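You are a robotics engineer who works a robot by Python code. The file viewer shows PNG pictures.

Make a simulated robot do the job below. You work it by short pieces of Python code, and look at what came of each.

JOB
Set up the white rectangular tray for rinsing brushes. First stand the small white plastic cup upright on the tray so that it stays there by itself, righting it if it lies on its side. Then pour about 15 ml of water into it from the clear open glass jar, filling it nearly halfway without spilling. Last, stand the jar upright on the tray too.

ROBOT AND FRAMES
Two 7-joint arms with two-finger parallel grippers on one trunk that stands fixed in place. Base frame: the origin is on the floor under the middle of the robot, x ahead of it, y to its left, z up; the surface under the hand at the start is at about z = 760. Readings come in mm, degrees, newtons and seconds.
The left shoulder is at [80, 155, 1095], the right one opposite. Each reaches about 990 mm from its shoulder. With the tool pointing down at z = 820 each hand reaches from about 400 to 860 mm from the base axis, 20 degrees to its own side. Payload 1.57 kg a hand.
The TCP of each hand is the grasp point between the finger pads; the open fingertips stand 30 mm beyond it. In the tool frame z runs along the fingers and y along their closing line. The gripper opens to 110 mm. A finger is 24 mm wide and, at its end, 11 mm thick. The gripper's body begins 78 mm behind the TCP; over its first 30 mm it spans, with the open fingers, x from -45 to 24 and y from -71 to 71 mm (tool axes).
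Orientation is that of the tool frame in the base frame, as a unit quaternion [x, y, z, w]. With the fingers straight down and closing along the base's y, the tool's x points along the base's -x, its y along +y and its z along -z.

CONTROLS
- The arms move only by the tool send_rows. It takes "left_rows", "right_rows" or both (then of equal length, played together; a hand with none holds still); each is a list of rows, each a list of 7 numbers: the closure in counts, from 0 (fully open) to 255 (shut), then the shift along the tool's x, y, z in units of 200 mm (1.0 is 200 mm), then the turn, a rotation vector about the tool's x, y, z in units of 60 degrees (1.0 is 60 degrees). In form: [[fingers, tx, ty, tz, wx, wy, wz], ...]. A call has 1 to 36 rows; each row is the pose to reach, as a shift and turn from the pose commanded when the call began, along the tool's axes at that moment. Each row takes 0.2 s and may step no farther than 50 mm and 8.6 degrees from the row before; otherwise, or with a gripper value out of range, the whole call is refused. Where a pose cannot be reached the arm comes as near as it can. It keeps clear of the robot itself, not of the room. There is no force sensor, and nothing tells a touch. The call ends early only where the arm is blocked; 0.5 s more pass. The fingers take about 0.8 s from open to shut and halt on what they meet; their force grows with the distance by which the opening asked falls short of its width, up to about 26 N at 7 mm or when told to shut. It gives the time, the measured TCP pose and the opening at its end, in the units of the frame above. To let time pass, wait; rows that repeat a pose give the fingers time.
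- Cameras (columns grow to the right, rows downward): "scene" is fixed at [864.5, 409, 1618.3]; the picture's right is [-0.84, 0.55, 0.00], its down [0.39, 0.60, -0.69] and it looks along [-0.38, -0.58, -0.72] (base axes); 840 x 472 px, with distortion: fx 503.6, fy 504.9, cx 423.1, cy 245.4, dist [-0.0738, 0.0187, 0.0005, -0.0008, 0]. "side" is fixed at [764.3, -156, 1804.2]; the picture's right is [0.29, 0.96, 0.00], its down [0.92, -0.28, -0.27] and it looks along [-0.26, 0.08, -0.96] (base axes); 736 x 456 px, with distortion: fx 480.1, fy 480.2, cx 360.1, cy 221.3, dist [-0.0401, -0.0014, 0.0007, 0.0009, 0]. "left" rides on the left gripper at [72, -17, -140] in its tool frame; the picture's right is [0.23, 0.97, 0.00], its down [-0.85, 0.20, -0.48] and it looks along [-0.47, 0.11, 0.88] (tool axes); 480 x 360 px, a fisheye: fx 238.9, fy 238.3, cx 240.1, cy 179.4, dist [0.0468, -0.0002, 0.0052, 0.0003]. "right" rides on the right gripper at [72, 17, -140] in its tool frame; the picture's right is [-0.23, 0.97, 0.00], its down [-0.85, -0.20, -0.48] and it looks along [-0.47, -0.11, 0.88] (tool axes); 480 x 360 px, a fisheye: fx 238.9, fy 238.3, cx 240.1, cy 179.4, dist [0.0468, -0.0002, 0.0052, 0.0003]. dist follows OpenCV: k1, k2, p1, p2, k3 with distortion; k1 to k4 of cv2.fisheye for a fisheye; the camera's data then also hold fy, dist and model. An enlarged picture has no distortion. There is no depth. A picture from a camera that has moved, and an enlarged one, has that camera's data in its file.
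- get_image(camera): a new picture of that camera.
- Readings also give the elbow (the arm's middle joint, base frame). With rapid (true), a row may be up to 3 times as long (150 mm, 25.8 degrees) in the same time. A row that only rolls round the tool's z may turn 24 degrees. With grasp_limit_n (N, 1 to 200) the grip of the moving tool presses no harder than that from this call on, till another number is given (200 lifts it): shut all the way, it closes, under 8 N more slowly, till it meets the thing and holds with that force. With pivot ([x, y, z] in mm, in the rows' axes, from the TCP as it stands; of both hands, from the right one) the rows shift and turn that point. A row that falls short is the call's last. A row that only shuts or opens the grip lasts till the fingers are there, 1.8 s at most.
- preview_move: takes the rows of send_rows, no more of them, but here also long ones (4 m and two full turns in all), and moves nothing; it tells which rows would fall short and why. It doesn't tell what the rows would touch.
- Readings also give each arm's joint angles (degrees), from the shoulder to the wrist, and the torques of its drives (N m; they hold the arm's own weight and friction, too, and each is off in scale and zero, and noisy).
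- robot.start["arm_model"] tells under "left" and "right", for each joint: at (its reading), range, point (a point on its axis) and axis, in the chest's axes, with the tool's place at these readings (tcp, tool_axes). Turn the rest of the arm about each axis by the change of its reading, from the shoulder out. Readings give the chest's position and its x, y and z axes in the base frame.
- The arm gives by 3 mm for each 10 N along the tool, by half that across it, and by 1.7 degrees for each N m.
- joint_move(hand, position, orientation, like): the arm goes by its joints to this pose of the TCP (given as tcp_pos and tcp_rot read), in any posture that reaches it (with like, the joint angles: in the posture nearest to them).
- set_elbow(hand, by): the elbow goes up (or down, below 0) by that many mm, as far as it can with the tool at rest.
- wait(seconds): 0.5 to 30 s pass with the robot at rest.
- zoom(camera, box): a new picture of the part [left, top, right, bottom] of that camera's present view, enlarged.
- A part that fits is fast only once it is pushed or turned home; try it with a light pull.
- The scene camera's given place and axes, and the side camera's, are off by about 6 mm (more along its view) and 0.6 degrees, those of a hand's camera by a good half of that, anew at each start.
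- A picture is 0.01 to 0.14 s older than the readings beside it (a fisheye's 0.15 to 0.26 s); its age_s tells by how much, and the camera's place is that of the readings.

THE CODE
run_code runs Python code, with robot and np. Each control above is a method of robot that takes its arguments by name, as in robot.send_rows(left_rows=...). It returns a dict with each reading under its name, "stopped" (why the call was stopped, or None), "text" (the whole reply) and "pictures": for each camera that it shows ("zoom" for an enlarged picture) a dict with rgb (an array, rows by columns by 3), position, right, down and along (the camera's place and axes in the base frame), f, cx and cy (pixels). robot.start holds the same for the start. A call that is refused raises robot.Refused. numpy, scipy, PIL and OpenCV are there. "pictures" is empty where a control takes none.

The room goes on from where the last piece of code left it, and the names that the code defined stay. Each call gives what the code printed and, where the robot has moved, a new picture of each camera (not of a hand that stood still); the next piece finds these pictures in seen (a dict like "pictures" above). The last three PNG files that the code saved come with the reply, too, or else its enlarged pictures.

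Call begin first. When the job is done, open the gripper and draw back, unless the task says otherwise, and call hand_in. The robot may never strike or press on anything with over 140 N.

Request:
begin()

```text
The code runs in /workdir/runs/start0.
t: 0.0
left_tcp_pos: [524.9, 172.4, 1193.4]
left_tcp_rot: [0.0, 1.0, 0.0, -0.001]
left_opening: 110.0
left_joint angles: [-5.1, 8.5, -0.4, 94.5, -9.3, 77.8, 6.7]
left_joint torques: [-0.87, -14.61, 1.03, -8.97, -0.1, 0.11, -0.11]
left_elbow: [178.2, 206.6, 1473.1]
right_tcp_pos: [522.9, -297.9, 1231.5]
right_tcp_rot: [0.0, 1.0, 0.0, 0.0]
right_opening: 110.1
right_joint angles: [9.6, 8.7, -0.6, 84.8, -9.0, 84.8, -9.5]
right_joint torques: [-1.9, -12.74, 1.04, -7.49, -0.07, 0.04, -0.01]
right_elbow: [178.9, -231.4, 1470.1]
chest position: [83.6, 0.6, 1095.2]
chest axes: [[1.0, -0.0002, -0.0028], [0.0002, 1.0, 0.0002], [0.0028, -0.0002, 1.0]]
at 0 s; pictures: scene, right, left, side
```

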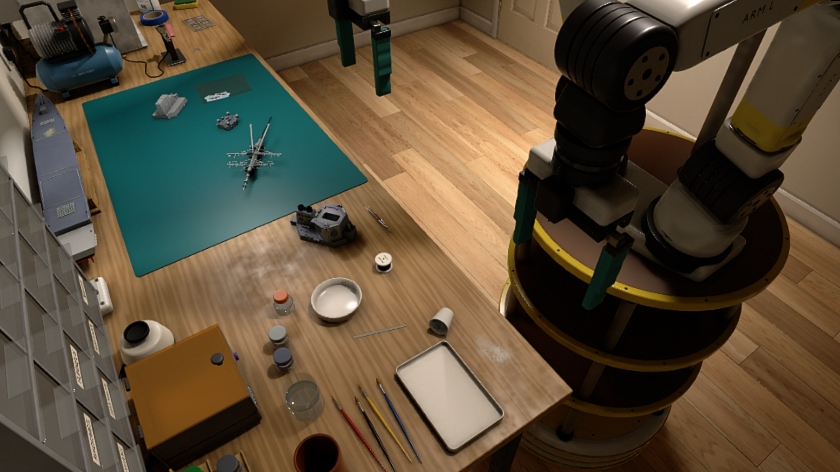

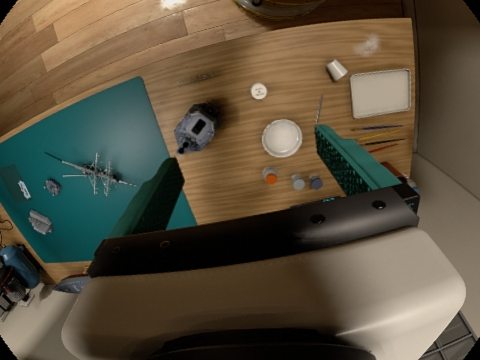

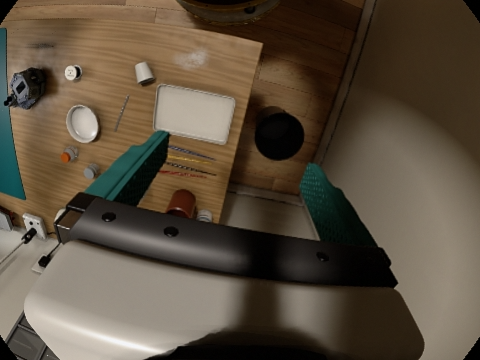

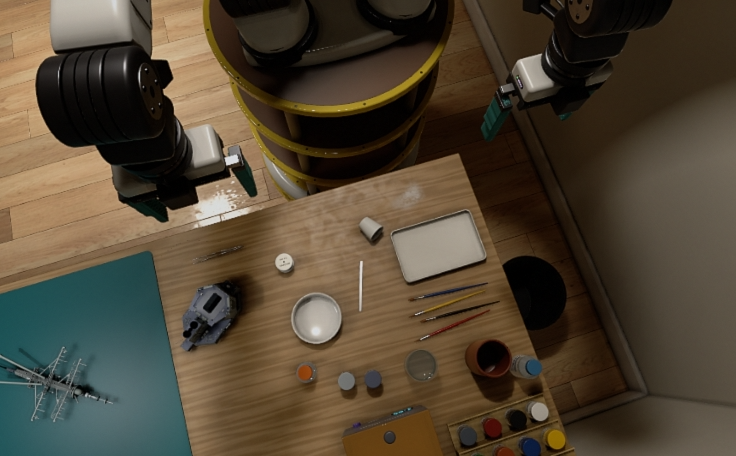

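```python
print(robot.start.keys())
for k,v in robot.start['pictures'].items():
    print(k,{a:(b if a!='rgb' else b.shape) for a,b in v.items()})
print(robot.start['arm_model'])
z1=robot.zoom(camera='scene',box=[400,290,480,350])
z2=robot.zoom(camera='scene',box=[255,360,345,430])
z3=robot.zoom(camera='side',box=[340,195,500,300])
for z in (z1,z2,z3):
    print({a:(b if a!='rgb' else b.shape) for a,b in z['pictures']['zoom'].items()})
```

```text
dict_keys(['stopped', 'text', 't', 'left_tcp_pos', 'left_tcp_rot', 'left_opening', 'left_joint angles', 'left_joint torques', 'left_elbow', 'right_tcp_pos', 'right_tcp_rot', 'right_opening', 'right_joint angles', 'right_joint torques', 'right_elbow', 'chest position', 'chest axes', 'pictures', 'arm_model'])
scene {'position': array([ 864.5,  409. , 1618.3]), 'right': array([-0.8381,  0.5455,  0.    ]), 'down': array([ 0.3934,  0.6045, -0.6927]), 'along': array([-0.3779, -0.5806, -0.7212]), 'f': 503.6, 'cx': 423.1, 'cy': 245.4, 'fy': 504.9, 'dist': array([-0.0738,  0.0187,  0.0005, -0.0008,  0.    ]), 'model': 'radial', 'age_s': 0.028, 'rgb': (472, 840, 3)}
right {'position': array([ 453.6, -278.8, 1369.9]), 'right': array([ 2.293e-01,  9.734e-01, -7.000e-04]), 'down': array([ 0.8551, -0.2012,  0.4778]), 'along': array([ 0.465 , -0.1101, -0.8785]), 'f': 238.9, 'cx': 240.1, 'cy': 179.4, 'fy': 238.3, 'dist': array([ 0.0468, -0.0002,  0.0052,  0.0003]), 'model': 'fisheye', 'age_s': 0.182, 'rgb': (360, 480, 3)}
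left {'position': array([ 454.6,  156. , 1334.5]), 'right': array([-0.2272,  0.9738,  0.0011]), 'down': array([0.8556, 0.199 , 0.4779]), 'along': array([ 0.4652,  0.1095, -0.8784]), 'f': 238.9, 'cx': 240.1, 'cy': 179.4, 'fy': 238.3, 'dist': array([ 0.0468, -0.0002,  0.0052,  0.0003]), 'model': 'fisheye', 'age_s': 0.194, 'rgb': (360, 480, 3)}
side {'position': array([ 764.3, -156. , 1804.2]), 'right': array([0.2905, 0.9569, 0.    ]), 'down': array([ 0.9219, -0.2799, -0.2679]), 'along': array([-0.2563,  0.0778, -0.9635]), 'f': 480.1, 'cx': 360.1, 'cy': 221.3, 'fy': 480.2, 'dist': array([-0.0401, -0.0014,  0.0007,  0.0009,  0.    ]), 'model': 'radial', 'age_s': 0.018, 'rgb': (456, 736, 3)}
{'left': {'at': [-5.15, 8.52, -0.44, 94.54, -9.29, 77.76, 6.73], 'range': [[-129.0, 129.0], [-84.0, 118.0], [-147.0, 147.0], [2.0, 147.0], [-164.0, 164.0], [-115.0, 115.0], [-172.0, 172.0]], 'point': [[-2.6, 131.3, -147.8], [-3.0, 155.3, 0.3], [14.0, 172.3, 115.5], [91.8, 208.0, 379.2], [208.5, 200.5, 393.3], [438.2, 173.3, 344.1], [438.5, 173.3, 274.1]], 'axis': [[-0.0027, 0.1595, 0.9872], [0.0902, 0.9832, -0.1586], [-0.1448, -0.1447, -0.9788], [0.0826, 0.984, -0.1577], [-0.9714, 0.1148, 0.2077], [0.1175, 0.9931, 0.0003], [-0.0045, 0.0002, 1.0]], 'slides': [False, False, False, False, False, False, False], 'tcp': [439.3, 173.2, 101.1], 'tool_axes': [[-1.0, 0.0002, -0.0045], [0.0002, 1.0, -0.0002], [0.0045, -0.0002, -1.0]]}, 'right': {'at': [9.59, 8.69, -0.61, 84.84, -8.95, 84.8, -9.51], 'range': [[-129.0, 129.0], [-84.0, 118.0], [-147.0, 147.0], [2.0, 147.0], [-164.0, 164.0], [-115.0, 115.0], [-172.0, 172.0]], 'point': [[-2.6, -130.9, -147.7], [-3.0, -154.7, 0.4], [14.2, -176.2, 114.8], [91.8, -231.9, 375.0], [203.4, -256.7, 403.4], [435.8, -295.6, 383.0], [436.1, -295.7, 313.0]], 'axis':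 [[0.0027, 0.1591, -0.9873], [0.1662, 0.9735, 0.1573], [0.1462, -0.1821, 0.9723], [0.1765, 0.9719, 0.1555], [0.9826, -0.1647, -0.0861], [0.1653, 0.9862, 0.0005], [0.0045, -0.0003, -1.0]], 'slides': [False, False, False, False, False, False, False], 'tcp': [436.9, -295.7, 140.0], 'tool_axes': [[-1.0, 0.0001, -0.0045], [0.0001, 1.0, -0.0003], [0.0045, -0.0003, -1.0]]}}
{'position': array([ 864.5,  409. , 1618.3]), 'right': array([-0.8381,  0.5455,  0.    ]), 'down': array([ 0.3934,  0.6045, -0.6927]), 'along': array([-0.3779, -0.5806, -0.7212]), 'f': 3967.4, 'cx': 286.0, 'cy': -350.8, 'age_s': 0.028, 'rgb': (475, 840, 3)}
{'position': array([ 864.5,  409. , 1618.3]), 'right': array([-0.8381,  0.5455,  0.    ]), 'down': array([ 0.3934,  0.6045, -0.6927]), 'along': array([-0.3779, -0.5806, -0.7212]), 'f': 3303.0, 'cx': 1237.6, 'cy': -753.3, 'age_s': 0.028, 'rgb': (475, 840, 3)}
{'position': array([ 764.3, -156. , 1804.2]), 'right': array([0.2905, 0.9569, 0.    ]), 'down': array([ 0.9219, -0.2799, -0.2679]), 'along': array([-0.2563,  0.0778, -0.9635]), 'f': 2071.6, 'cx': 108.5, 'cy': 113.7, 'age_s': 0.018, 'rgb': (454, 736, 3)}
at 0 s; pictures: 002_zoom.png, 003_zoom.png, 004_zoom.png
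```

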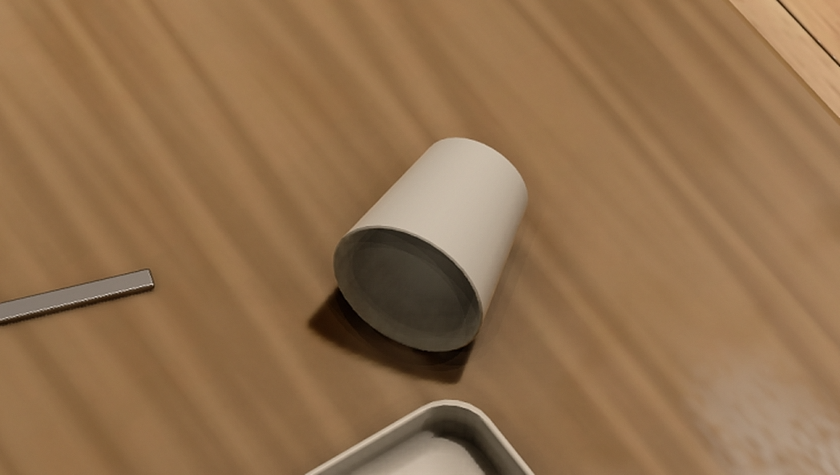

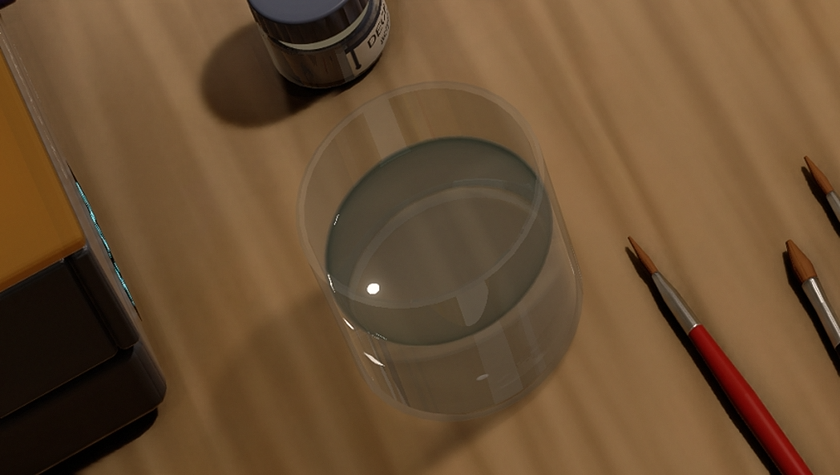

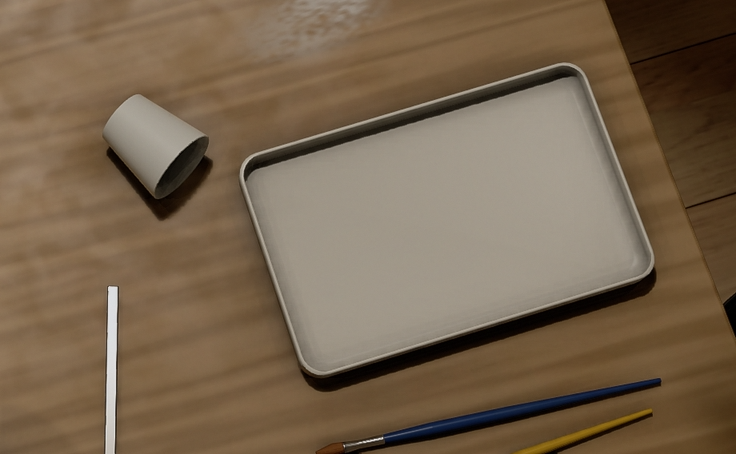

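```python
import cv2
from PIL import Image, ImageDraw
from scipy.spatial.transform import Rotation as Rot
from scipy.optimize import least_squares
np.set_printoptions(precision=2,suppress=True,linewidth=160)
def Rcam(c): 
    M=np.array([c['right'],c['down'],c['along']],float)
    u,s,vt=np.linalg.svd(M); return u@vt
def proj(c,P):
    P=np.atleast_2d(np.array(P,float)); q=(P-np.array(c['position']))@Rcam(c).T
    K=np.array([[c['f'],0,c['cx']],[0,c.get('fy',c['f']),c['cy']],[0,0,1]],float)
    m=c.get('model')
    if m=='fisheye':
        r=np.hypot(q[:,0],q[:,1]); th=np.arctan2(r,q[:,2]); k=c['dist']
        td=th*(1+k[0]*th**2+k[1]*th**4+k[2]*th**6+k[3]*th**8)
        s=td/np.maximum(r,1e-9)
        return np.c_[K[0,0]*q[:,0]*s+K[0,2],K[1,1]*q[:,1]*s+K[1,2]]
    d=np.array(c['dist'],float) if m=='radial' else np.zeros(5)
    return cv2.projectPoints(q.reshape(-1,1,3),np.zeros(3),np.zeros(3),K,d)[0].reshape(-1,2)
def ray(c,uv):
    uv=np.array(uv,float).reshape(-1,1,2)
    K=np.array([[c['f'],0,c['cx']],[0,c.get('fy',c['f']),c['cy']],[0,0,1]],float)
    m=c.get('model')
    if m=='fisheye': n=cv2.fisheye.undistortPoints(uv,K,np.array(c['dist'],float))
    elif m=='radial': n=cv2.undistortPoints(uv,K,np.array(c['dist'],float))
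    else: n=cv2.undistortPoints(uv,K,None)
    n=n.reshape(-1,2); d=np.c_[n,np.ones(len(n))]@Rcam(c)
    return d/np.linalg.norm(d,axis=1,keepdims=True)
def onz(c,uv,z):
    d=ray(c,uv); p=np.array(c['position']); return p+d*((z-p[2])/d[:,2:3])
def tri(obs):
    A=np.zeros((3,3));b=np.zeros(3);L=[]
    for c,uv in obs:
        d=ray(c,uv)[0];p=np.array(c['position']);M=np.eye(3)-np.outer(d,d);A+=M;b+=M@p;L.append((M,p))
    X=np.linalg.solve(A,b); return X,[round(float(np.linalg.norm(M@(X-p))),1) for M,p in L]
def Z(cam,box): return robot.zoom(camera=cam,box=[int(b) for b in box])['pictures']['zoom']
def save(c,name,s=1):
    im=Image.fromarray(c['rgb'] if isinstance(c,dict) else c)
    if s!=1: im=im.resize((int(im.width*s),int(im.height*s)),Image.LANCZOS)
    im.save(name)
S0=robot.start['pictures']
zs_cup=z1['pictures']['zoom']; zs_jar=z2['pictures']['zoom']; zd_tray=z3['pictures']['zoom']
zd_cup=Z('side',[335,205,415,255]); zd_jar=Z('side',[380,340,465,392]); zs_tray=Z('scene',[340,330,560,460])
```

```text
at 0 s; pictures: 005_zoom.png, 006_zoom.png, 007_zoom.png
```

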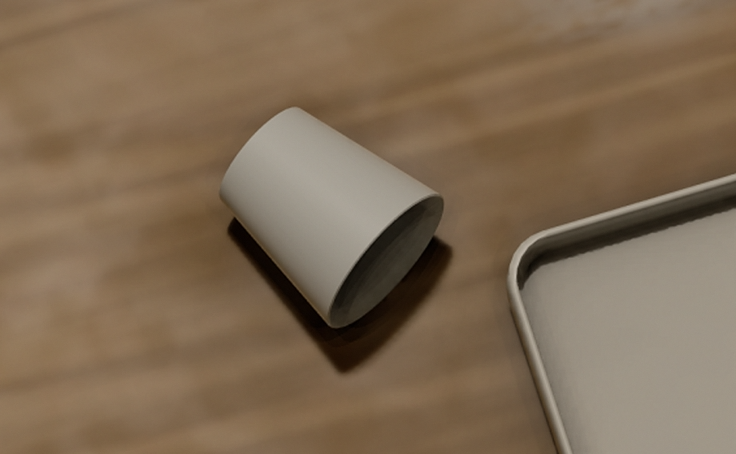

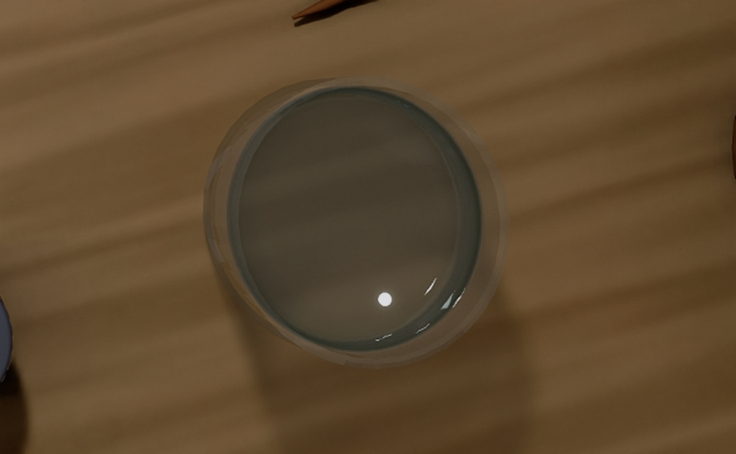

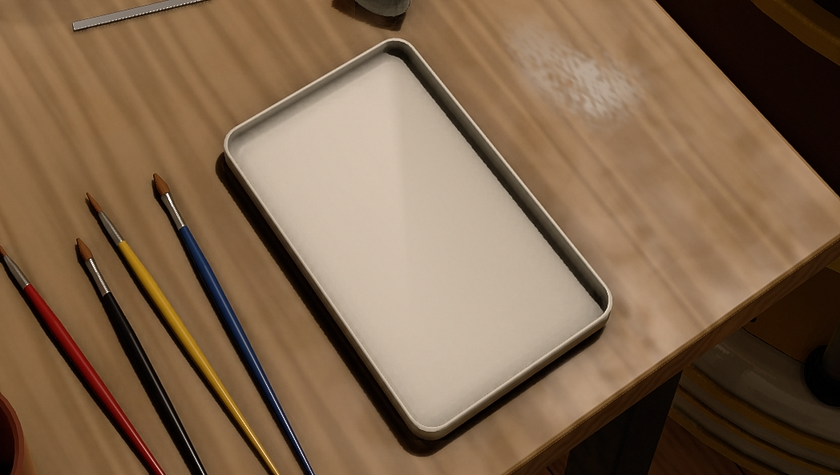

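```python
for n,a,b in [('c1',(246,160),(398,40)),('c2',(576,66),(610,308)),('c3',(651,275),(430,434)),('c4',(313,372),(227,142))]:
    print(n,tri([(zd_tray,a),(zs_tray,b)]))
print('strip',tri([(zd_tray,(113,287)),(zs_cup,(153,279))]))
print('brush',tri([(zd_jar,(293,18)),(zs_jar,(629,237))]))
print('cup mouth',tri([(zd_cup,(386,261)),(zs_cup,(408,289))]))
print('jar top',tri([(zd_jar,(358,222)),(zs_jar,(420,196))]))
print('water',tri([(zd_jar,(355,219)),(zs_jar,(440,241))]))
print('jar bottom',tri([(zd_jar,(338,212)),(zs_jar,(466,305))]))
for cam,uv in [('side',(459,154)),('scene',(572,391)),('left',(262,43)),('right',(411,18))]: print(cam,onz(S0[cam],uv,760))
print(tri([(S0[c],uv) for c,uv in [('side',(459,154)),('scene',(572,391)),('left',(262,43)),('right',(411,18))]]))
for n,uv in dict(mug=(493,357),bottle=(533,368),dish=(316,317),p1=(373,380),p2=(346,381),p3=(305,373),box1=(426,405),box2=(345,430),wj=(284,262),wallfloor1=(600,300),wallfloor2=(465,30),corner=(640,390)).items():
    print(n,onz(S0['side'],uv,0 if 'wall' in n or n=='corner' else 800))
```

```text
c1 (array([539.49, -15.84, 799.  ]), [0.4, 0.4])
c2 (array([539.28, 161.23, 794.13]), [1.4, 1.4])
c3 (array([648.42, 161.26, 789.69]), [4.2, 4.2])
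c4 (array([648.08, -16.26, 793.71]), [2.0, 2.0])
strip (array([577.4 , -97.01, 782.37]), [1.8, 1.8])
brush (array([771.14, -41.67, 781.36]), [1.7, 1.7])
cup mouth (array([533.12, -47.92, 802.54]), [1.8, 1.8])
jar top (array([817.25, -48.7 , 841.33]), [1.2, 1.2])
water (array([817.15, -46.69, 819.98]), [1.7, 1.7])
jar bottom (array([816.53, -46.08, 784.33]), [1.6, 1.6])
side [[396.73 198.9  760.  ]]
scene [[386.67 185.29 760.  ]]
left [[405.76 195.98 760.  ]]
right [[400.89 203.65 760.  ]]
(array([403.32, 191.7 , 780.52]), [0.7, 4.6, 5.1, 3.5])
mug [[847.72  99.52 800.  ]]
bottle [[891.88 169.35 800.  ]]
dish [[ 666.51 -221.33  800.  ]]
p1 [[ 818.98 -145.81  800.  ]]
p2 [[ 805.19 -197.92  800.  ]]
p3 [[ 766.79 -272.25  800.  ]]
box1 [[894.64 -59.85 800.  ]]
box2 [[ 892.43 -225.84  800.  ]]
wj [[ 535.99 -255.65  800.  ]]
wallfloor1 [[840.84 764.89   0.  ]]
wallfloor2 [[-422.55  689.5     0.  ]]
corner [[1182.5   773.08    0.  ]]
at 0 s; pictures: none, as the robot has not moved
```

```python
AM=robot.start['arm_model']; CP=np.array(robot.start['chest position']); CA=np.array(robot.start['chest axes']).T
def fk(h,q,full=False):
    m=AM[h]; R=np.eye(3); t=np.zeros(3); pts=[]
    for i in range(7):
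        a=np.array(m['axis'][i]);a=a/np.linalg.norm(a);p=np.array(m['point'][i])
        pts.append(CP+CA@(R@p+t))
        Ri=Rot.from_rotvec(a*np.radians(q[i]-m['at'][i])).as_matrix()
        t=t+R@(p-Ri@p); R=R@Ri
    P=CP+CA@(R@np.array(m['tcp'])+t); RR=CA@R@np.array(m['tool_axes']).T
    return (P,RR,np.array(pts)) if full else (P,RR)
for h in ('left','right'):
    print(fk(h,robot.start[h+'_joint angles'],True))
def ik(h,P,R,q0,w=0.02):
    rg=np.array(AM[h]['range']); q0=np.clip(np.array(q0,float),rg[:,0]+1,rg[:,1]-1)
    def f(q):
        p,r=fk(h,q); return np.r_[p-P,Rot.from_matrix(r@R.T).as_rotvec()*300,w*(q-q0)]
    s=least_squares(f,q0,bounds=(rg[:,0],rg[:,1]),max_nfev=60)
    return s.x,float(np.linalg.norm(s.fun[:6]))
def ikall(h,P,R,n=12,seed=0):
    rng=np.random.default_rng(seed);rg=np.array(AM[h]['range']);out=[]
    for i in range(n):
        q0=np.array(AM[h]['at'],float); q0[[4,5,6]]=rng.uniform(rg[4:,0],rg[4:,1]); q0[[0,2]]+=rng.uniform(-40,40,2)
        q,e=ik(h,P,R,q0)
        if e<1: out.append(q)
    return out
def Rtool(az,pitch,flip=False):
    # az: heading (deg); pitch: lean of tool z from straight down toward heading; flip: camera on the heading side
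    R0=np.diag([-1.,1,-1]) if not flip else np.diag([1.,-1,-1])
    return Rot.from_euler('z',az,degrees=True).as_matrix()@Rot.from_euler('y',-pitch,degrees=True).as_matrix()@R0
for h in ('left','right'):
  for flip in (False,True):
    for nm,P,p in [('pick',(525,-52,815),-40),('place',(590,20,815),55)]:
        s=ikall(h,np.array(P),Rtool(30,p,flip),6)
        print(h,flip,nm); 
        for q in s: print('   ',q.round(0),fk(h,q,True)[2][3].round(0))
```

```text
(array([ 523.21,  173.89, 1195.48]), array([[-1.,  0.,  0.],
       [ 0.,  1.,  0.],
       [-0.,  0., -1.]]), array([[  80.61,  131.93,  947.43],
       [  80.63,  155.9 , 1095.54],
       [  97.92,  172.89, 1210.7 ],
       [ 176.38,  208.58, 1474.21],
       [ 293.1 ,  201.1 , 1488.1 ],
       [ 522.72,  173.93, 1438.48],
       [ 522.84,  173.95, 1368.48]]))
(array([ 520.98, -295.49, 1234.08]), array([[-1.,  0.,  0.],
       [ 0.,  1., -0.],
       [-0., -0., -1.]]), array([[  80.56, -130.27,  947.48],
       [  80.57, -154.1 , 1095.58],
       [  98.11, -175.63, 1209.92],
       [ 176.47, -231.41, 1469.88],
       [ 288.13, -256.25, 1498.02],
       [ 520.47, -295.21, 1477.08],
       [ 520.6 , -295.36, 1407.08]]))
left False pick
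    [ -37.   71.  -42.   84. -126.  -84. -172.] [ 401.  -32. 1228.]
    [-15.  62.  -6.  84.  24.  69.  28.] [ 433.   91. 1259.]
    [ 8. 66. 30. 84. -9. 66. 52.] [ 452.  206. 1218.]
    [ 21.  77.  55.  84. -35.  73.  71.] [ 454.  272. 1141.]
left False place
    [-10.  63.  25. 121.  61. -79. -20.] [ 438.  101. 1253.]
    [  -7.   64.   27.  121. -120.   82.  159.] [ 443.  114. 1245.]
    [ -36.   59.   -4.  121. -112.   56.  172.] [ 370.  -21. 1296.]
    [ -13.   62.   21.  121. -118.   76.  162.] [ 430.   84. 1263.]
left True pick
    [ -11.   62.   -0.   84.   19.   68. -149.] [ 437.  111. 1257.]
    [ 11.  68.  36.  84. 164. -67.  57.] [ 454.  226. 1201.]
    [ 20.  76.  53.  84. 147. -72.  70.] [ 455.  268. 1149.]
    [  23.   82.   61.   84.  -41.   76. -105.] [ 453.  284. 1114.]
    [  -9.   62.    3.   84. -164.  -67.   34.] [ 439.  122. 1255.]
left True place
    [ -64.   69.  -36.  121.   70.  -28. -172.] [ 265. -151. 1261.]
    [-28.  59.   5. 121.  66. -64. 168.] [ 395.   18. 1290.]
    [-16.  61.  18. 121.  63. -74. 163.] [ 425.   74. 1269.]
    [ -29.   59.    3.  121. -114.   62.  -11.] [ 391.   11. 1291.]
    [ -79.   83.  -55.  121. -144.    8.   53.] [ 185. -215. 1178.]
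    [-36.  59.  -5. 121.  68. -56. 172.] [ 370.  -21. 1296.]
right False pick
    [   6.   70.   36.   81.  137.  -90. -162.] [ 460. -186. 1195.]
    [  0.  67.  26.  81. -36.  86.  13.] [ 455. -158. 1217.]
    [ -38.   71.  -38.   81. -164.  -79.  153.] [ 394.   45. 1227.]
right False place
    [ 39.  77.  52. 132.   8. -54. -79.] [ 399. -384. 1125.]
    [-14.  54.  -6. 132. -15. -58.  -7.] [ 412. -108. 1303.]
    [-26.  56. -18. 132. -18. -61.   6.] [ 398.  -44. 1302.]
right True pick
    [-14.  64.   3.  81. 161. -79.   0.] [ 439.  -88. 1247.]
    [-42.  74. -45.  81.  22.  80. 148.] [ 385.   65. 1214.]
    [ 11.  74.  45.  81. 129. -96.  23.] [ 464. -211. 1168.]
    [-22.  64. -11.  81.  -8.  77. 171.] [ 425.  -43. 1251.]
    [ -38.   71.  -38.   81. -164.  -79.  -27.] [ 394.   45. 1227.]
    [-22.  64. -10.  81.  -8.  78. 172.] [ 426.  -47. 1251.]
right True place
    [ -28.   57.  -21.  132.  -19.  -62. -172.] [ 394.  -32. 1300.]
    [ 38.  75.  50. 132.   8. -54. 103.] [ 402. -378. 1136.]
    [ 14.  58.  24. 132.  -6. -53. 143.] [ 426. -250. 1260.]
    [  50.   94.   64.  132. -164.   59. -105.] [ 358. -420. 1009.]
    [  50.   94.   64.  132. -164.   59. -105.] [ 359. -420. 1010.]
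    [  6.  56.  16. 132.  -9. -54. 151.] [ 425. -212. 1278.]
at 0 s; pictures: none, as the robot has not moved
```

```python
ST=dict(robot.start); GRIP={'left':0,'right':0}
def upd(r):
    for k,v in r.items():
        if k not in('pictures',): ST[k]=v
    return r
def pose(h): return np.array(ST[h+'_tcp_pos'],float),Rot.from_quat(ST[h+'_tcp_rot']).as_matrix()
def status(h):
    P,R=pose(h); z=R[:,2]
    print(h,'t',ST['t'],'P',P,'z',z.round(3),'y',R[:,1].round(3),'open',ST[h+'_opening'],'q',np.round(ST[h+'_joint angles']),'elb',np.round(ST[h+'_elbow']),'stopped',ST['stopped'])
def mkrows(h,P,R,g=None,v=30,w=6,nmin=2):
    P0,R0=pose(h); P=np.array(P,float); R=R0 if R is None else R
    g=GRIP[h] if g is None else g
    t=R0.T@(P-P0); rv=np.degrees(Rot.from_matrix(R0.T@R).as_rotvec())
    n=int(max(nmin,np.ceil(1.57*max(np.linalg.norm(t)/v,np.linalg.norm(rv)/w))))
    s=(1-np.cos(np.pi*np.arange(1,n+1)/n))/2
    if n>36:
        n=36; u=np.minimum(np.minimum(np.arange(1,n+1),np.arange(n,0,-1)),5.0); s=np.cumsum(u)/u.sum()
    return [[g]+list(t*k/200)+list(rv*k/60) for k in s]
def prev(h,P,R,**k):
    r=robot.preview_move(**{h+'_rows':mkrows(h,P,R,**k)}); print(r['text']); return r
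def go(h,P,R=None,g=None,v=30,w=6,nmin=2,quiet=False,**kw):
    rows=mkrows(h,P,R,g,v,w,nmin)
    if g is not None: GRIP[h]=g
    r=upd(robot.send_rows(**{h+'_rows':rows},**kw))
    if not quiet or r['stopped']: status(h)
    return r
prev('left',(500,-20,980),Rtool(30,0))
r=go('left',(500,-20,980),Rtool(30,0))
print(r['text']); V1=r['pictures']
```

```text
every row is in reach
left t 4.1 P [500.  -19.  980.2] z [ 0.  0. -1.] y [-0.5   0.87 -0.  ] open 110.0 q [-24.  25.   0. 114. -12.  45.  63.] elb [ 266.  128. 1444.] stopped None
t: 4.1
left_tcp_pos: [500.0, -19.0, 980.2]
left_tcp_rot: [-0.258, 0.966, 0.0, 0.001]
left_opening: 110.0
left_joint angles: [-24.3, 25.2, 0.4, 114.1, -12.1, 45.1, 63.4]
left_joint torques: [-1.23, -18.4, 1.54, -7.07, -0.17, -0.07, -0.16]
left_elbow: [265.7, 128.2, 1443.8]
right_tcp_pos: [523.3, -298.2, 1231.7]
right_tcp_rot: [0.0, 1.0, 0.0, 0.0]
right_opening: 110.1
right_joint angles: [9.6, 8.8, -0.6, 84.7, -8.9, 84.9, -9.5]
right_joint torques: [-1.83, -12.52, 1.05, -7.55, -0.07, 0.07, -0.03]
right_elbow: [178.9, -231.4, 1470.1]
left joints allow a turn about the tool's z of: [280.0, -160.0]
chest position: [83.7, 0.2, 1095.1]
chest axes: [[1.0, 0.0, -0.0029], [0.0, 1.0, 0.0007], [0.0029, -0.0007, 1.0]]
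at 4 s; pictures: scene, left, side
```

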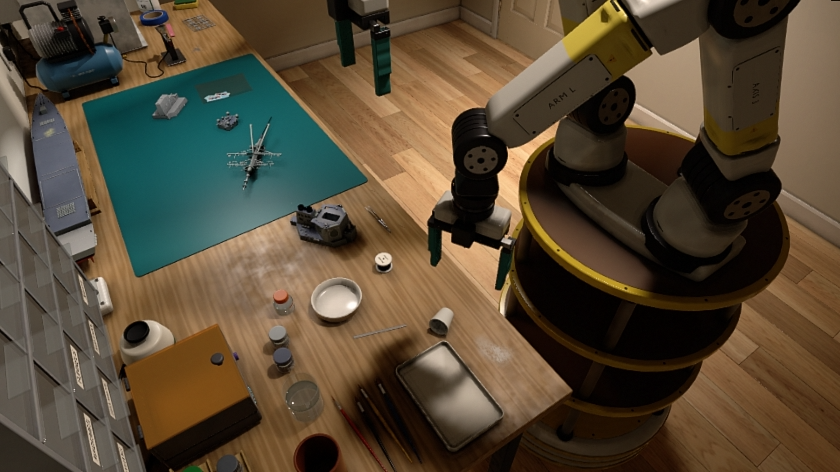

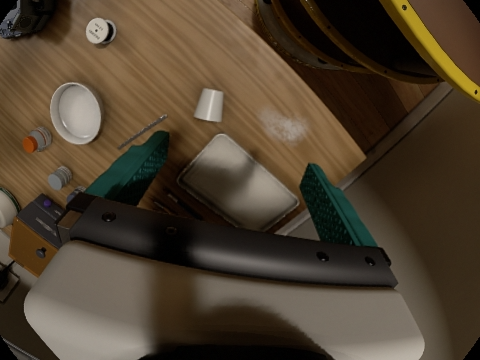

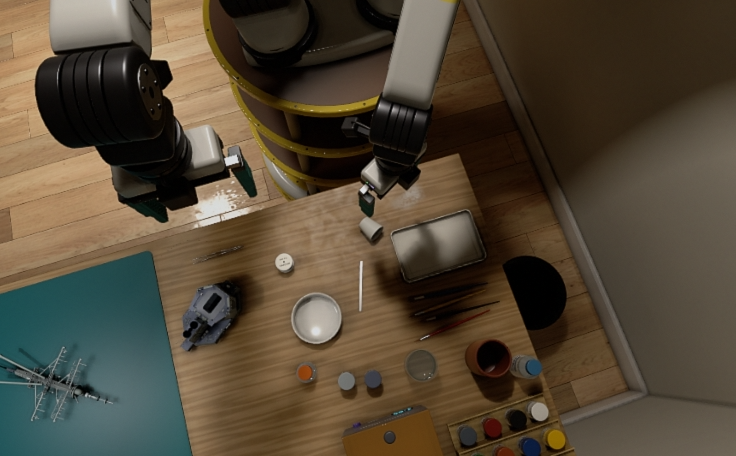

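```python
zl1=Z('left',[110,70,310,220])
zsA=Z('scene',[400,170,560,300])
zdA=Z('side',[320,105,460,230])
```

```text
at 4 s; pictures: 011_zoom.png, 012_zoom.png, 013_zoom.png
```

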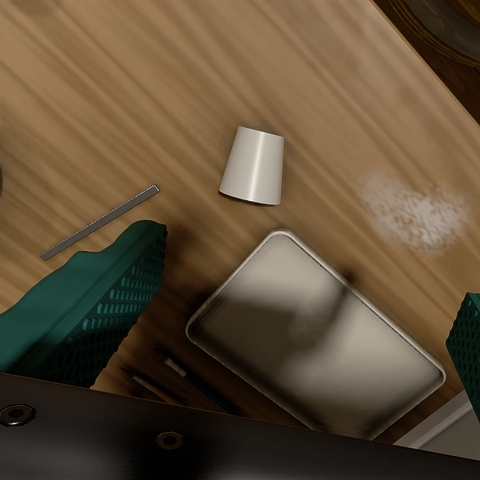

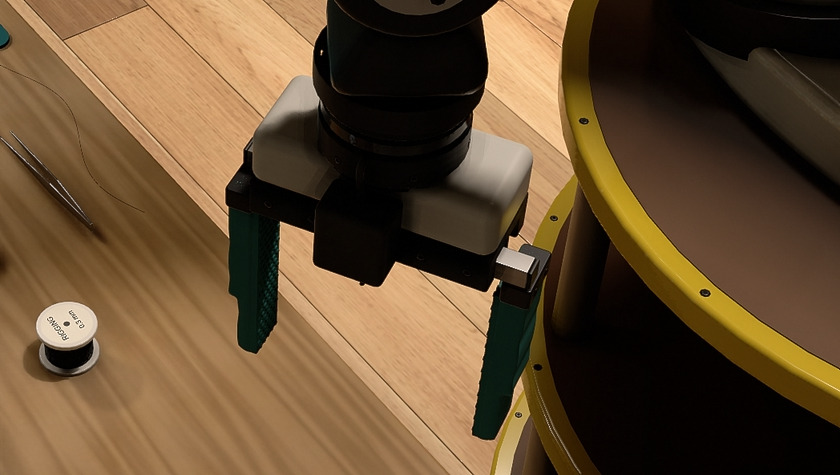

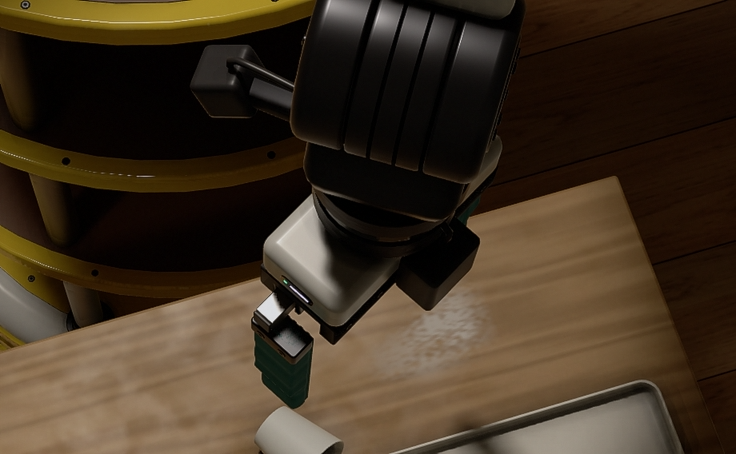

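```python
r=go('left',(580,-110,910),Rtool(0,0)); V2=r['pictures']
zl2=Z('left',[130,10,390,200]); zsB=Z('scene',[330,190,500,340]); zdB=Z('side',[250,170,430,300])
```

```text
left t 6.0 P [ 578.3 -110.2  910.2] z [-0.  0. -1.] y [0. 1. 0.] open 110.0 q [-24.  45.   7.  93. -18.  48.  42.] elb [ 356.   72. 1363.] stopped None
at 6 s; pictures: scene, left, side, 015_zoom.png, 016_zoom.png, 017_zoom.png
```

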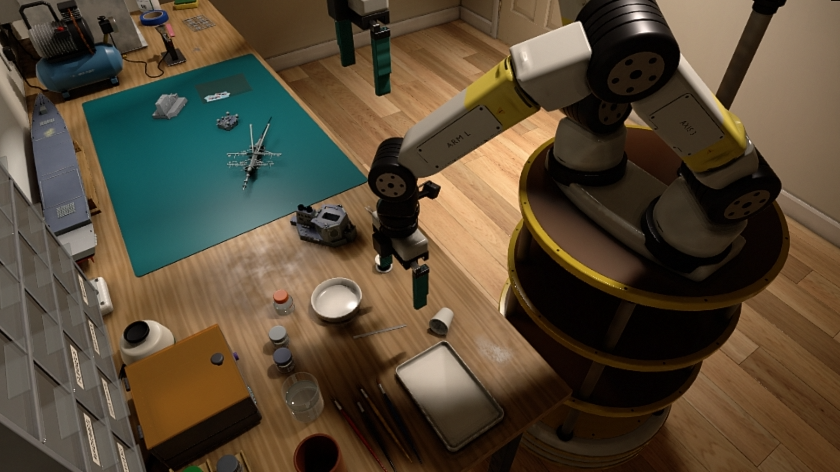

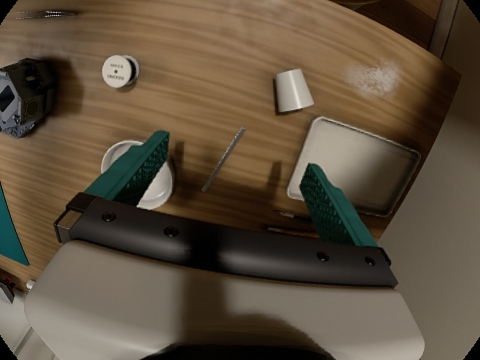

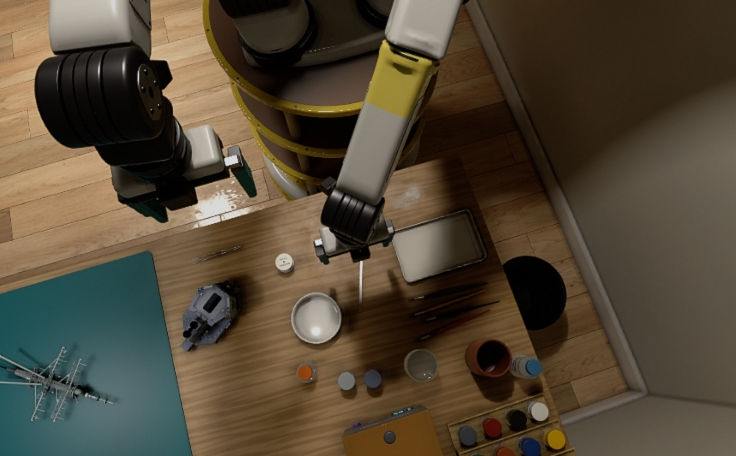

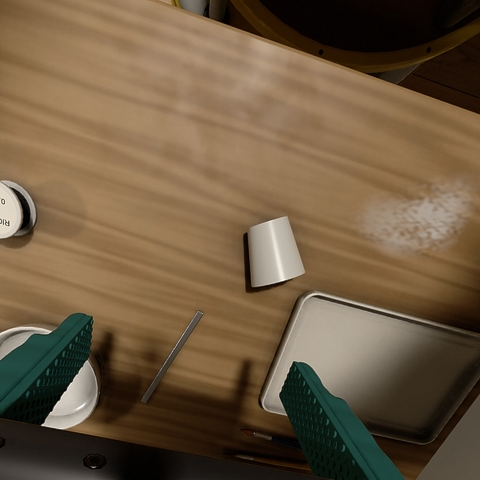

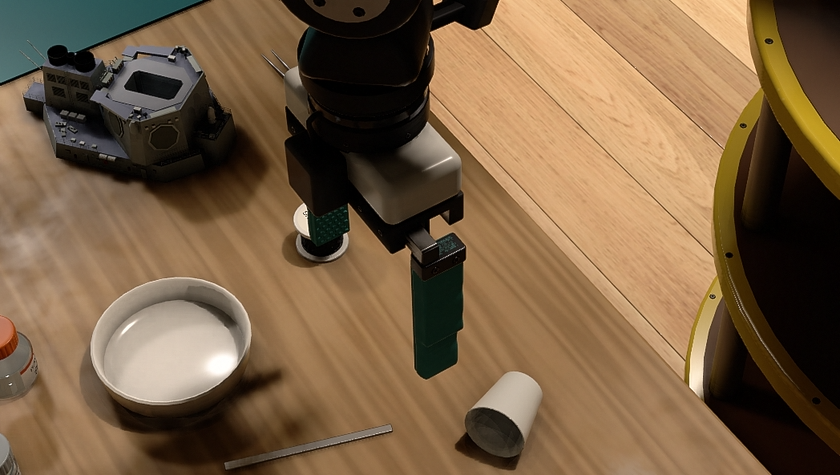

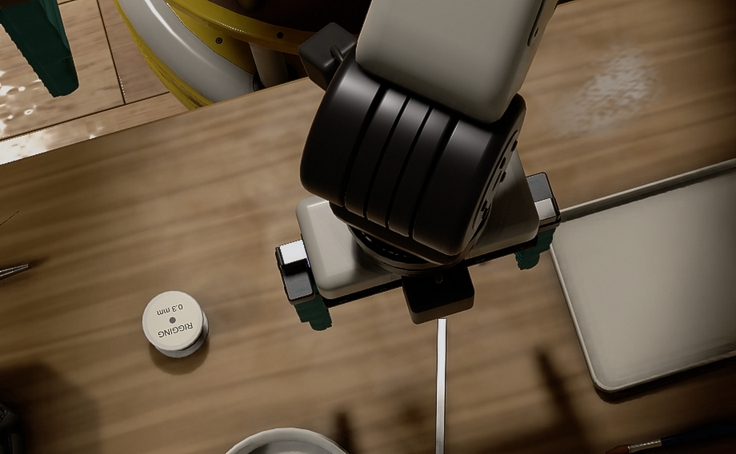

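```python
r=go('left',(660,60,910),Rtool(10,0)); V3=r['pictures']
zl3=Z('left',[40,10,280,230]); zsC=Z('scene',[330,280,560,440])
r=go('left',(790,-20,950),Rtool(0,10)); V4=r['pictures']
zl4=Z('left',[130,20,350,230]); zsD=Z('scene',[230,250,420,440]); zl4b=Z('left',[100,0,260,130])
save(zl3,'a.png',1.8); save(zl4,'b.png',1.8); save(zl4b,'c.png',1.8)
```

```text
left t 8.4 P [662.7  61.6 908.2] z [-0.01 -0.   -1.  ] y [-0.17  0.98 -0.  ] open 110.0 q [ -7.  45.   4.  87. -15.  50.  30.] elb [ 383.  153. 1346.] stopped None
left t 10.6 P [787.7 -21.9 951.4] z [ 0.18  0.   -0.98] y [-0.01  1.    0.  ] open 110.0 q [-14.  58.   5.  56. -19.  60.  24.] elb [ 423.   97. 1278.] stopped None
at 11 s; pictures: scene, left, side, a.png, b.png, c.png
```

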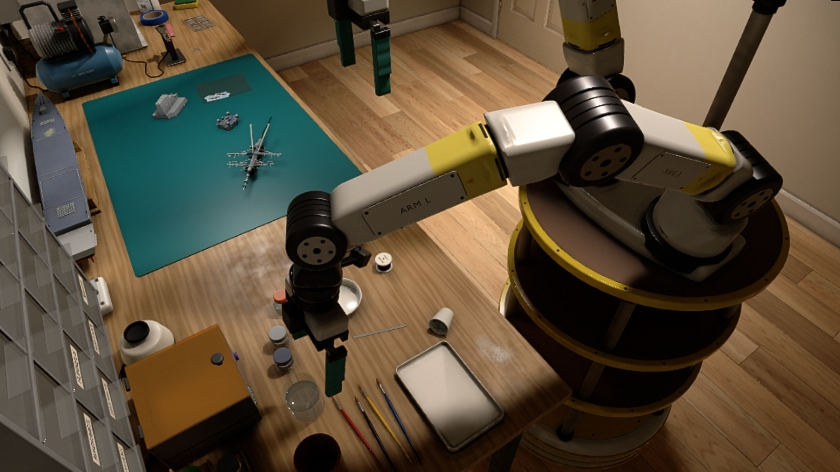

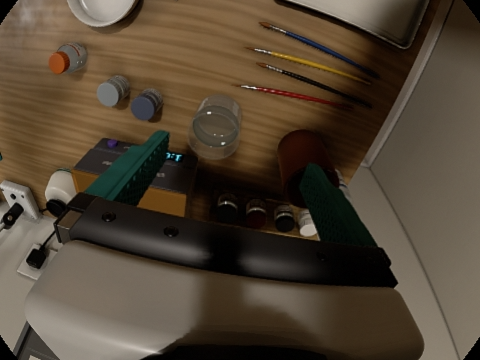

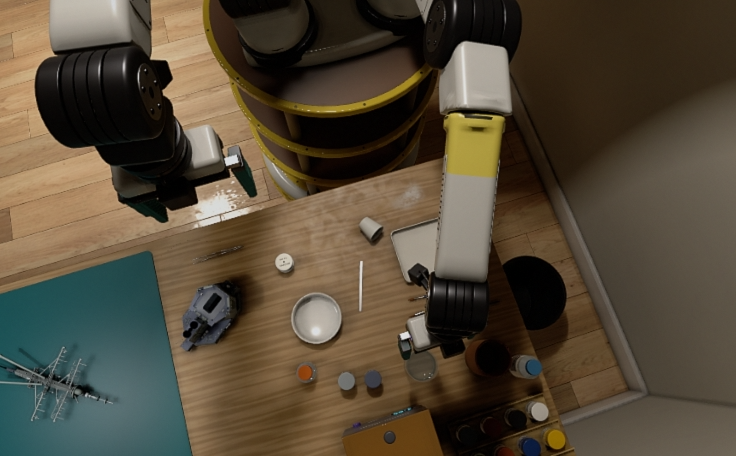

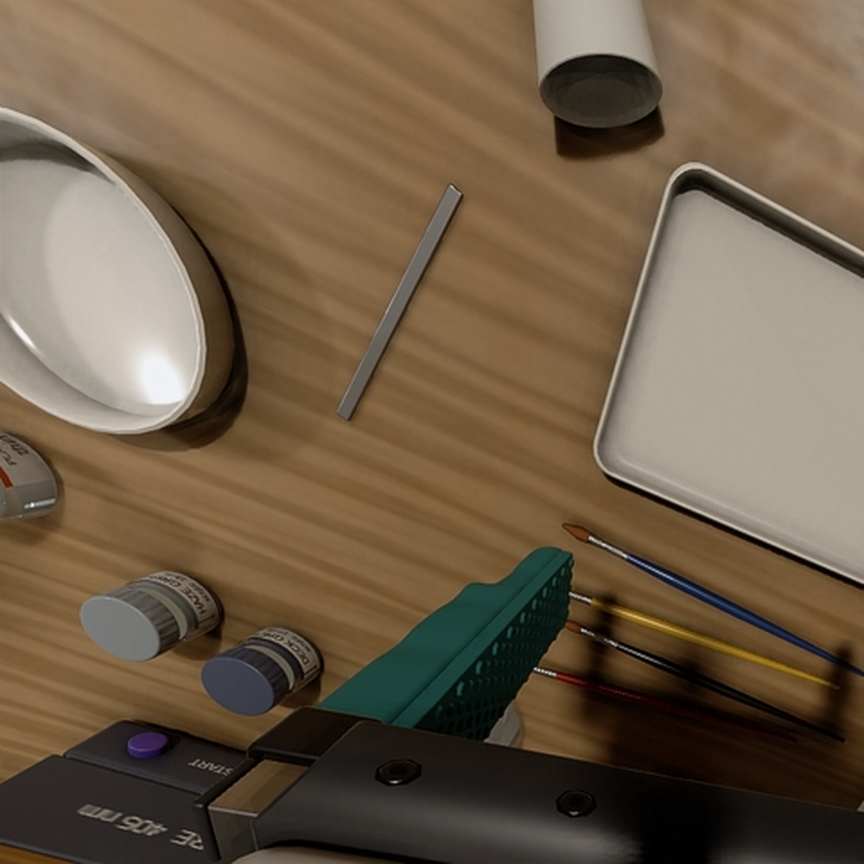

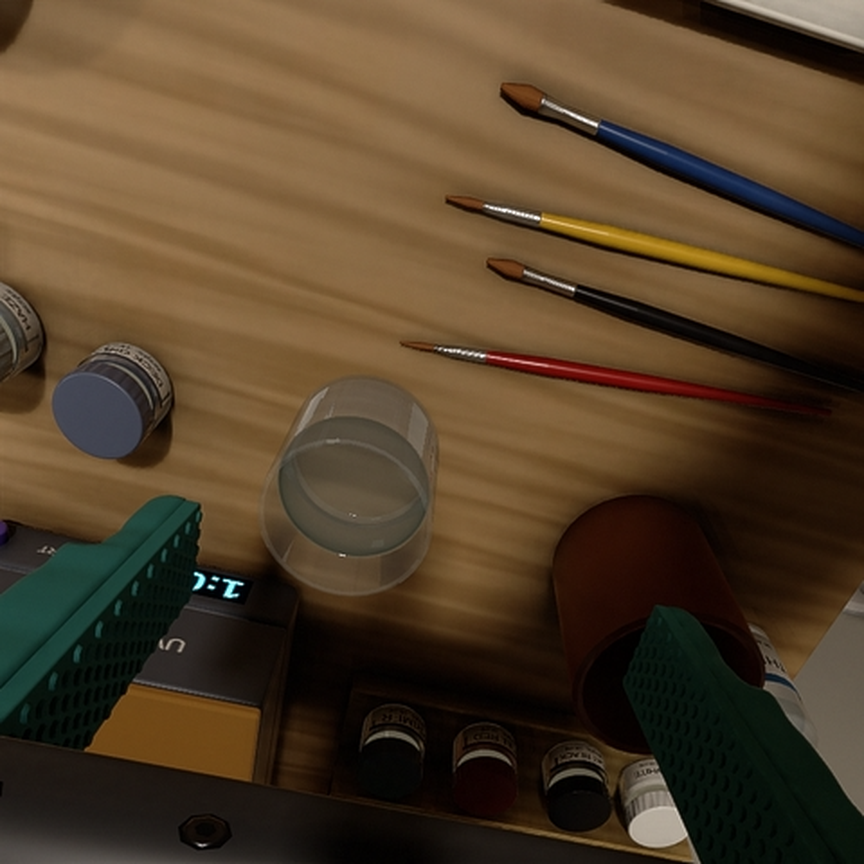

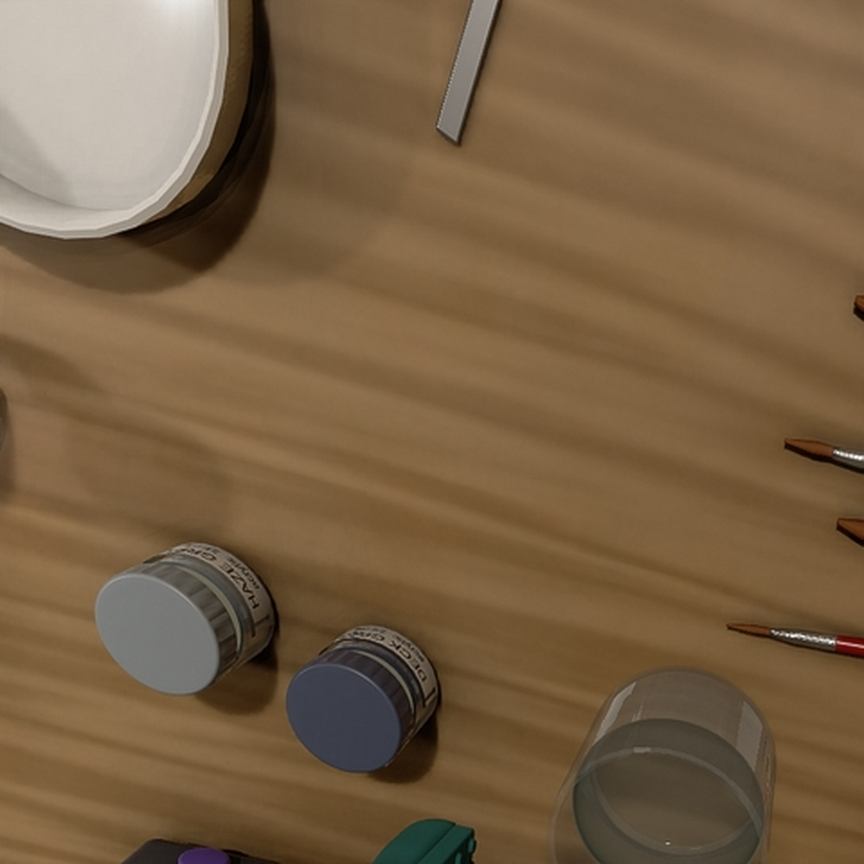

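```python
def u(p,s=1.8): return ((p[0]+.5)/s-.5,(p[1]+.5)/s-.5)
OBS={
'A':[('left',zl1,(157,188)),('left',zl2,(201,312)),('left',zl3,u((456,188))),('scene',zs_cup,(153,279)),('side',zd_tray,(113,287)),('scene',zsB,(392,428))],
'B':[('left',zl1,(42,258)),('left',zl2,(144,403)),('left',zl3,u((343,416))),('left',zl4b,u((447,137))),('scene',zsB,(225,466)),('scene',zs_tray,(73,26)),('side',S0['side'],(360.5,310.5))],
'C':[('left',zl3,u((562,525))),('left',zl4,u((501,90))),('scene',zs_tray,(155,175)),('left',zl2,(241,431))],
'D':[('left',zl4,u((400,344))),('left',zl4b,u((726,627))),('scene',zs_jar,(629,237)),('side',zd_jar,(293,18))],
'E':[('left',zl4,u((446,200))),('left',zl4b,u((784,443))),('scene',zs_tray,(87,194)),('scene',zs_jar,(806,157))],
'F':[('left',V2['left'],(116,71.5)),('left',V1['left'],(97,30)),('scene',zsA,(66,324)),('side',zdB,(172,320))],
'G':[('side',zdA,(616,177)),('left',V1['left'],(367,158)),('left',V2['left'],(461,75)),('left',S0['left'],(262,43)),('scene',S0['scene'],(572,391))],
'H':[('left',zl3,u((240,680))),('left',zl4,u((97,414))),('left',zl4b,u((343,715))),('side',S0['side'],(373.5,380)),('scene',S0['scene'],(282,356))],
'I':[('left',zl3,u((119,626))),('left',zl4b,u((157,632))),('side',S0['side'],(346,381)),('scene',S0['scene'],(277,333))],
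}
CAL={k:np.zeros(6) for k in('left','right','scene','side')}
def corr(name,c,cal=None):
    x=(cal or CAL)[name]; R=Rcam(c); d=dict(c)
    d['position']=np.array(c['position'])+R.T@x[:3]
    R2=Rot.from_rotvec(np.radians(x[3:])).as_matrix()@R
    d['right'],d['down'],d['along']=R2; return d
def BA(OBS,known=[],names=('left','scene','side'),verbose=True):
    keys=list(OBS); X0=[tri([(c,uv) for n,c,uv in OBS[k]])[0] for k in keys]
    def un(x):
        cal={k:CAL[k].copy() for k in CAL}
        for i,n in enumerate(names): cal[n]=x[6*i:6*i+6]
        return cal,x[6*len(names):].reshape(-1,3)
    def res1(n,c,uv,X,cal):
        cc=corr(n,c,cal); D=np.linalg.norm(X-cc['position'])
        sig=np.hypot(1.0,0.4*c['f']/D*(1 if n in('left','right') else 0.4))
        return (proj(cc,X)[0]-uv)/sig
    def f(x):
        cal,X=un(x); r=[]
        for k,Xk in zip(keys,X):
            for n,c,uv in OBS[k]: r+=list(res1(n,c,uv,Xk,cal))
        for n,c,uv,Xk in known: r+=list(res1(n,c,uv,np.array(Xk),cal)/2)
        for n in names:
            s=0.55 if n in('left','right') else 1
            r+=list(cal[n]/(s*np.array([4,4,7,.4,.4,.4])))
        return np.array(r)
    s=least_squares(f,np.r_[np.zeros(6*len(names)),np.ravel(X0)],loss='soft_l1')
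    cal,X=un(s.x); cov=np.linalg.inv(s.jac.T@s.jac); sd=np.sqrt(np.diag(cov))
    if verbose:
        for i,n in enumerate(names): print(n,cal[n],sd[6*i:6*i+6])
        for i,(k,Xk) in enumerate(zip(keys,X)): print(k,Xk,sd[6*len(names)+3*i:][:3],[round(float(np.linalg.norm(res1(n,c,uv,Xk,cal))),1) for n,c,uv in OBS[k]])
        print([round(float(np.linalg.norm(res1(n,c,uv,np.array(Xk),cal))),1) for n,c,uv,Xk in known])
    return cal,dict(zip(keys,X))
cal,PX=BA(OBS)
```

```text
Traceback (most recent call last):
  File "code9", line 9, in <module>
    'F':[('left',V2['left'],(116,71.5)),('left',V1['left'],(97,30)),('scene',zsA,(66,324)),('side',zdB,(172,320))],
                 ~~^^^^^^^^
KeyError: 'left'
at 11 s; pictures: none, as the robot has not moved
```

```python
def full(name,z):
    d=dict(S0[name]); 
    for k in('position','right','down','along'): d[k]=z[k]
    return d
print(seen['left']['along'],zl4['along'],zl4b['along'],seen['left']['position'],zl4['position'])
V1={'left':full('left',zl1)};V2={'left':full('left',zl2)}
def u(p,s=1.8): return ((p[0]+.5)/s-.5,(p[1]+.5)/s-.5)
OBS={
'A':[('left',zl1,(157,188)),('left',zl2,(201,312)),('left',zl3,u((456,188))),('scene',zs_cup,(153,279)),('side',zd_tray,(113,287)),('scene',zsB,(392,428))],
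'B':[('left',zl1,(42,258)),('left',zl2,(144,403)),('left',zl3,u((343,416))),('left',zl4b,u((447,137))),('scene',zsB,(225,466)),('scene',zs_tray,(73,26)),('side',S0['side'],(360.5,310.5))],
'C':[('left',zl3,u((562,525))),('left',zl4,u((501,90))),('scene',zs_tray,(155,175)),('left',zl2,(241,431))],
'D':[('left',zl4,u((400,344))),('left',zl4b,u((726,627))),('scene',zs_jar,(629,237)),('side',zd_jar,(293,18))],
'E':[('left',zl4,u((446,200))),('left',zl4b,u((784,443))),('scene',zs_tray,(87,194)),('scene',zs_jar,(806,157))],
'F':[('left',V2['left'],(116,71.5)),('left',V1['left'],(97,30)),('scene',zsA,(66,324)),('side',zdB,(172,320))],
'G':[('side',zdA,(616,177)),('left',V1['left'],(367,158)),('left',V2['left'],(461,75)),('left',S0['left'],(262,43)),('scene',S0['scene'],(572,391))],
'H':[('left',zl3,u((240,680))),('left',zl4,u((97,414))),('left',zl4b,u((343,715))),('side',S0['side'],(373.5,380)),('scene',S0['scene'],(282,356))],
'I':[('left',zl3,u((119,626))),('left',zl4b,u((157,632))),('side',S0['side'],(346,381)),('scene',S0['scene'],(277,333))],
}
CAL={k:np.zeros(6) for k in('left','right','scene','side')}
def corr(name,c,cal=None):
    x=(cal or CAL)[name]; R=Rcam(c); d=dict(c)
    d['position']=np.array(c['position'])+R.T@x[:3]
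    R2=Rot.from_rotvec(np.radians(x[3:])).as_matrix()@R
    d['right'],d['down'],d['along']=R2; return d
def BA(OBS,known=[],names=('left','scene','side'),verbose=True):
    keys=list(OBS); X0=[tri([(c,uv) for n,c,uv in OBS[k]])[0] for k in keys]
    def un(x):
        cal={k:CAL[k].copy() for k in CAL}
        for i,n in enumerate(names): cal[n]=x[6*i:6*i+6]
        return cal,x[6*len(names):].reshape(-1,3)
    def res1(n,c,uv,X,cal):
        cc=corr(n,c,cal); D=np.linalg.norm(X-cc['position'])
        sig=np.hypot(1.0,0.4*c['f']/D*(1 if n in('left','right') else 0.4))
        return (proj(cc,X)[0]-uv)/sig
    def f(x):
        cal,X=un(x); r=[]
        for k,Xk in zip(keys,X):
            for n,c,uv in OBS[k]: r+=list(res1(n,c,uv,Xk,cal))
        for n,c,uv,Xk in known: r+=list(res1(n,c,uv,np.array(Xk),cal)/2)
        for n in names:
            s=0.55 if n in('left','right') else 1
            r+=list(cal[n]/(s*np.array([4,4,7,.4,.4,.4])))
        return np.array(r)
    s=least_squares(f,np.r_[np.zeros(6*len(names)),np.ravel(X0)],loss='soft_l1',max_nfev=40)
    cal,X=un(s.x); cov=np.linalg.inv(s.jac.T@s.jac); sd=np.sqrt(np.diag(cov))
    if verbose:
        for i,n in enumerate(names): print(n,cal[n],sd[6*i:6*i+6])
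        for i,(k,Xk) in enumerate(zip(keys,X)): print(k,Xk,sd[6*len(names)+3*i:][:3],[round(float(np.linalg.norm(res1(n,c,uv,Xk,cal))),1) for n,c,uv in OBS[k]])
        print([round(float(np.linalg.norm(res1(n,c,uv,np.array(Xk),cal))),1) for n,c,uv,Xk in known])
    return cal,dict(zip(keys,X))
cal,PX=BA(OBS)
```

```text
[ 0.61  0.11 -0.78] [ 0.61  0.11 -0.78] [ 0.61  0.11 -0.78] [ 692.9  -38.6 1077.4] [ 692.9  -38.6 1077.4]
left [ 2.91 -9.65 -2.11 -0.4  -0.44  0.72] [2.43 3.11 2.88 0.33 0.28 0.21]
scene [-1.22  2.35 -4.09  0.55  0.   -0.1 ] [3.57 4.43 4.12 0.27 0.19 0.24]
side [-0.63 -0.03 -5.75  0.15  0.23  0.4 ] [3.71 3.55 3.52 0.2  0.21 0.2 ]
A [ 575.92 -101.01  754.82] [1.81 1.78 4.06] [0.9, 1.1, 1.4, 0.4, 0.4, 0.3]
B [ 680.7  -133.67  756.09] [1.73 1.77 4.11] [0.8, 1.5, 0.6, 0.3, 0.1, 0.6, 0.7]
C [688.04 -27.1  758.15] [1.92 1.87 4.22] [0.4, 0.2, 0.5, 2.2]
D [775.46 -42.57 758.47] [1.94 1.83 4.1 ] [0.8, 0.5, 0.2, 0.3]
E [722.77 -36.96 758.69] [1.91 1.83 4.17] [0.4, 0.4, 0.9, 0.4]
F [ 533.69 -264.26  781.01] [1.75 1.95 4.41] [1.5, 0.2, 0.7, 0.5]
G [391.69 195.19 751.91] [2.85 2.45 4.64] [0.2, 2.0, 1.9, 0.5, 0.8]
H [ 821.5  -149.75  789.21] [2.15 2.12 4.6 ] [0.5, 0.1, 0.2, 1.2, 0.1]
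I [ 808.88 -200.87  792.82] [2.04 2.33 4.64] [0.8, 0.9, 0.6, 0.5]
[]
at 11 s; pictures: none, as the robot has not moved
```

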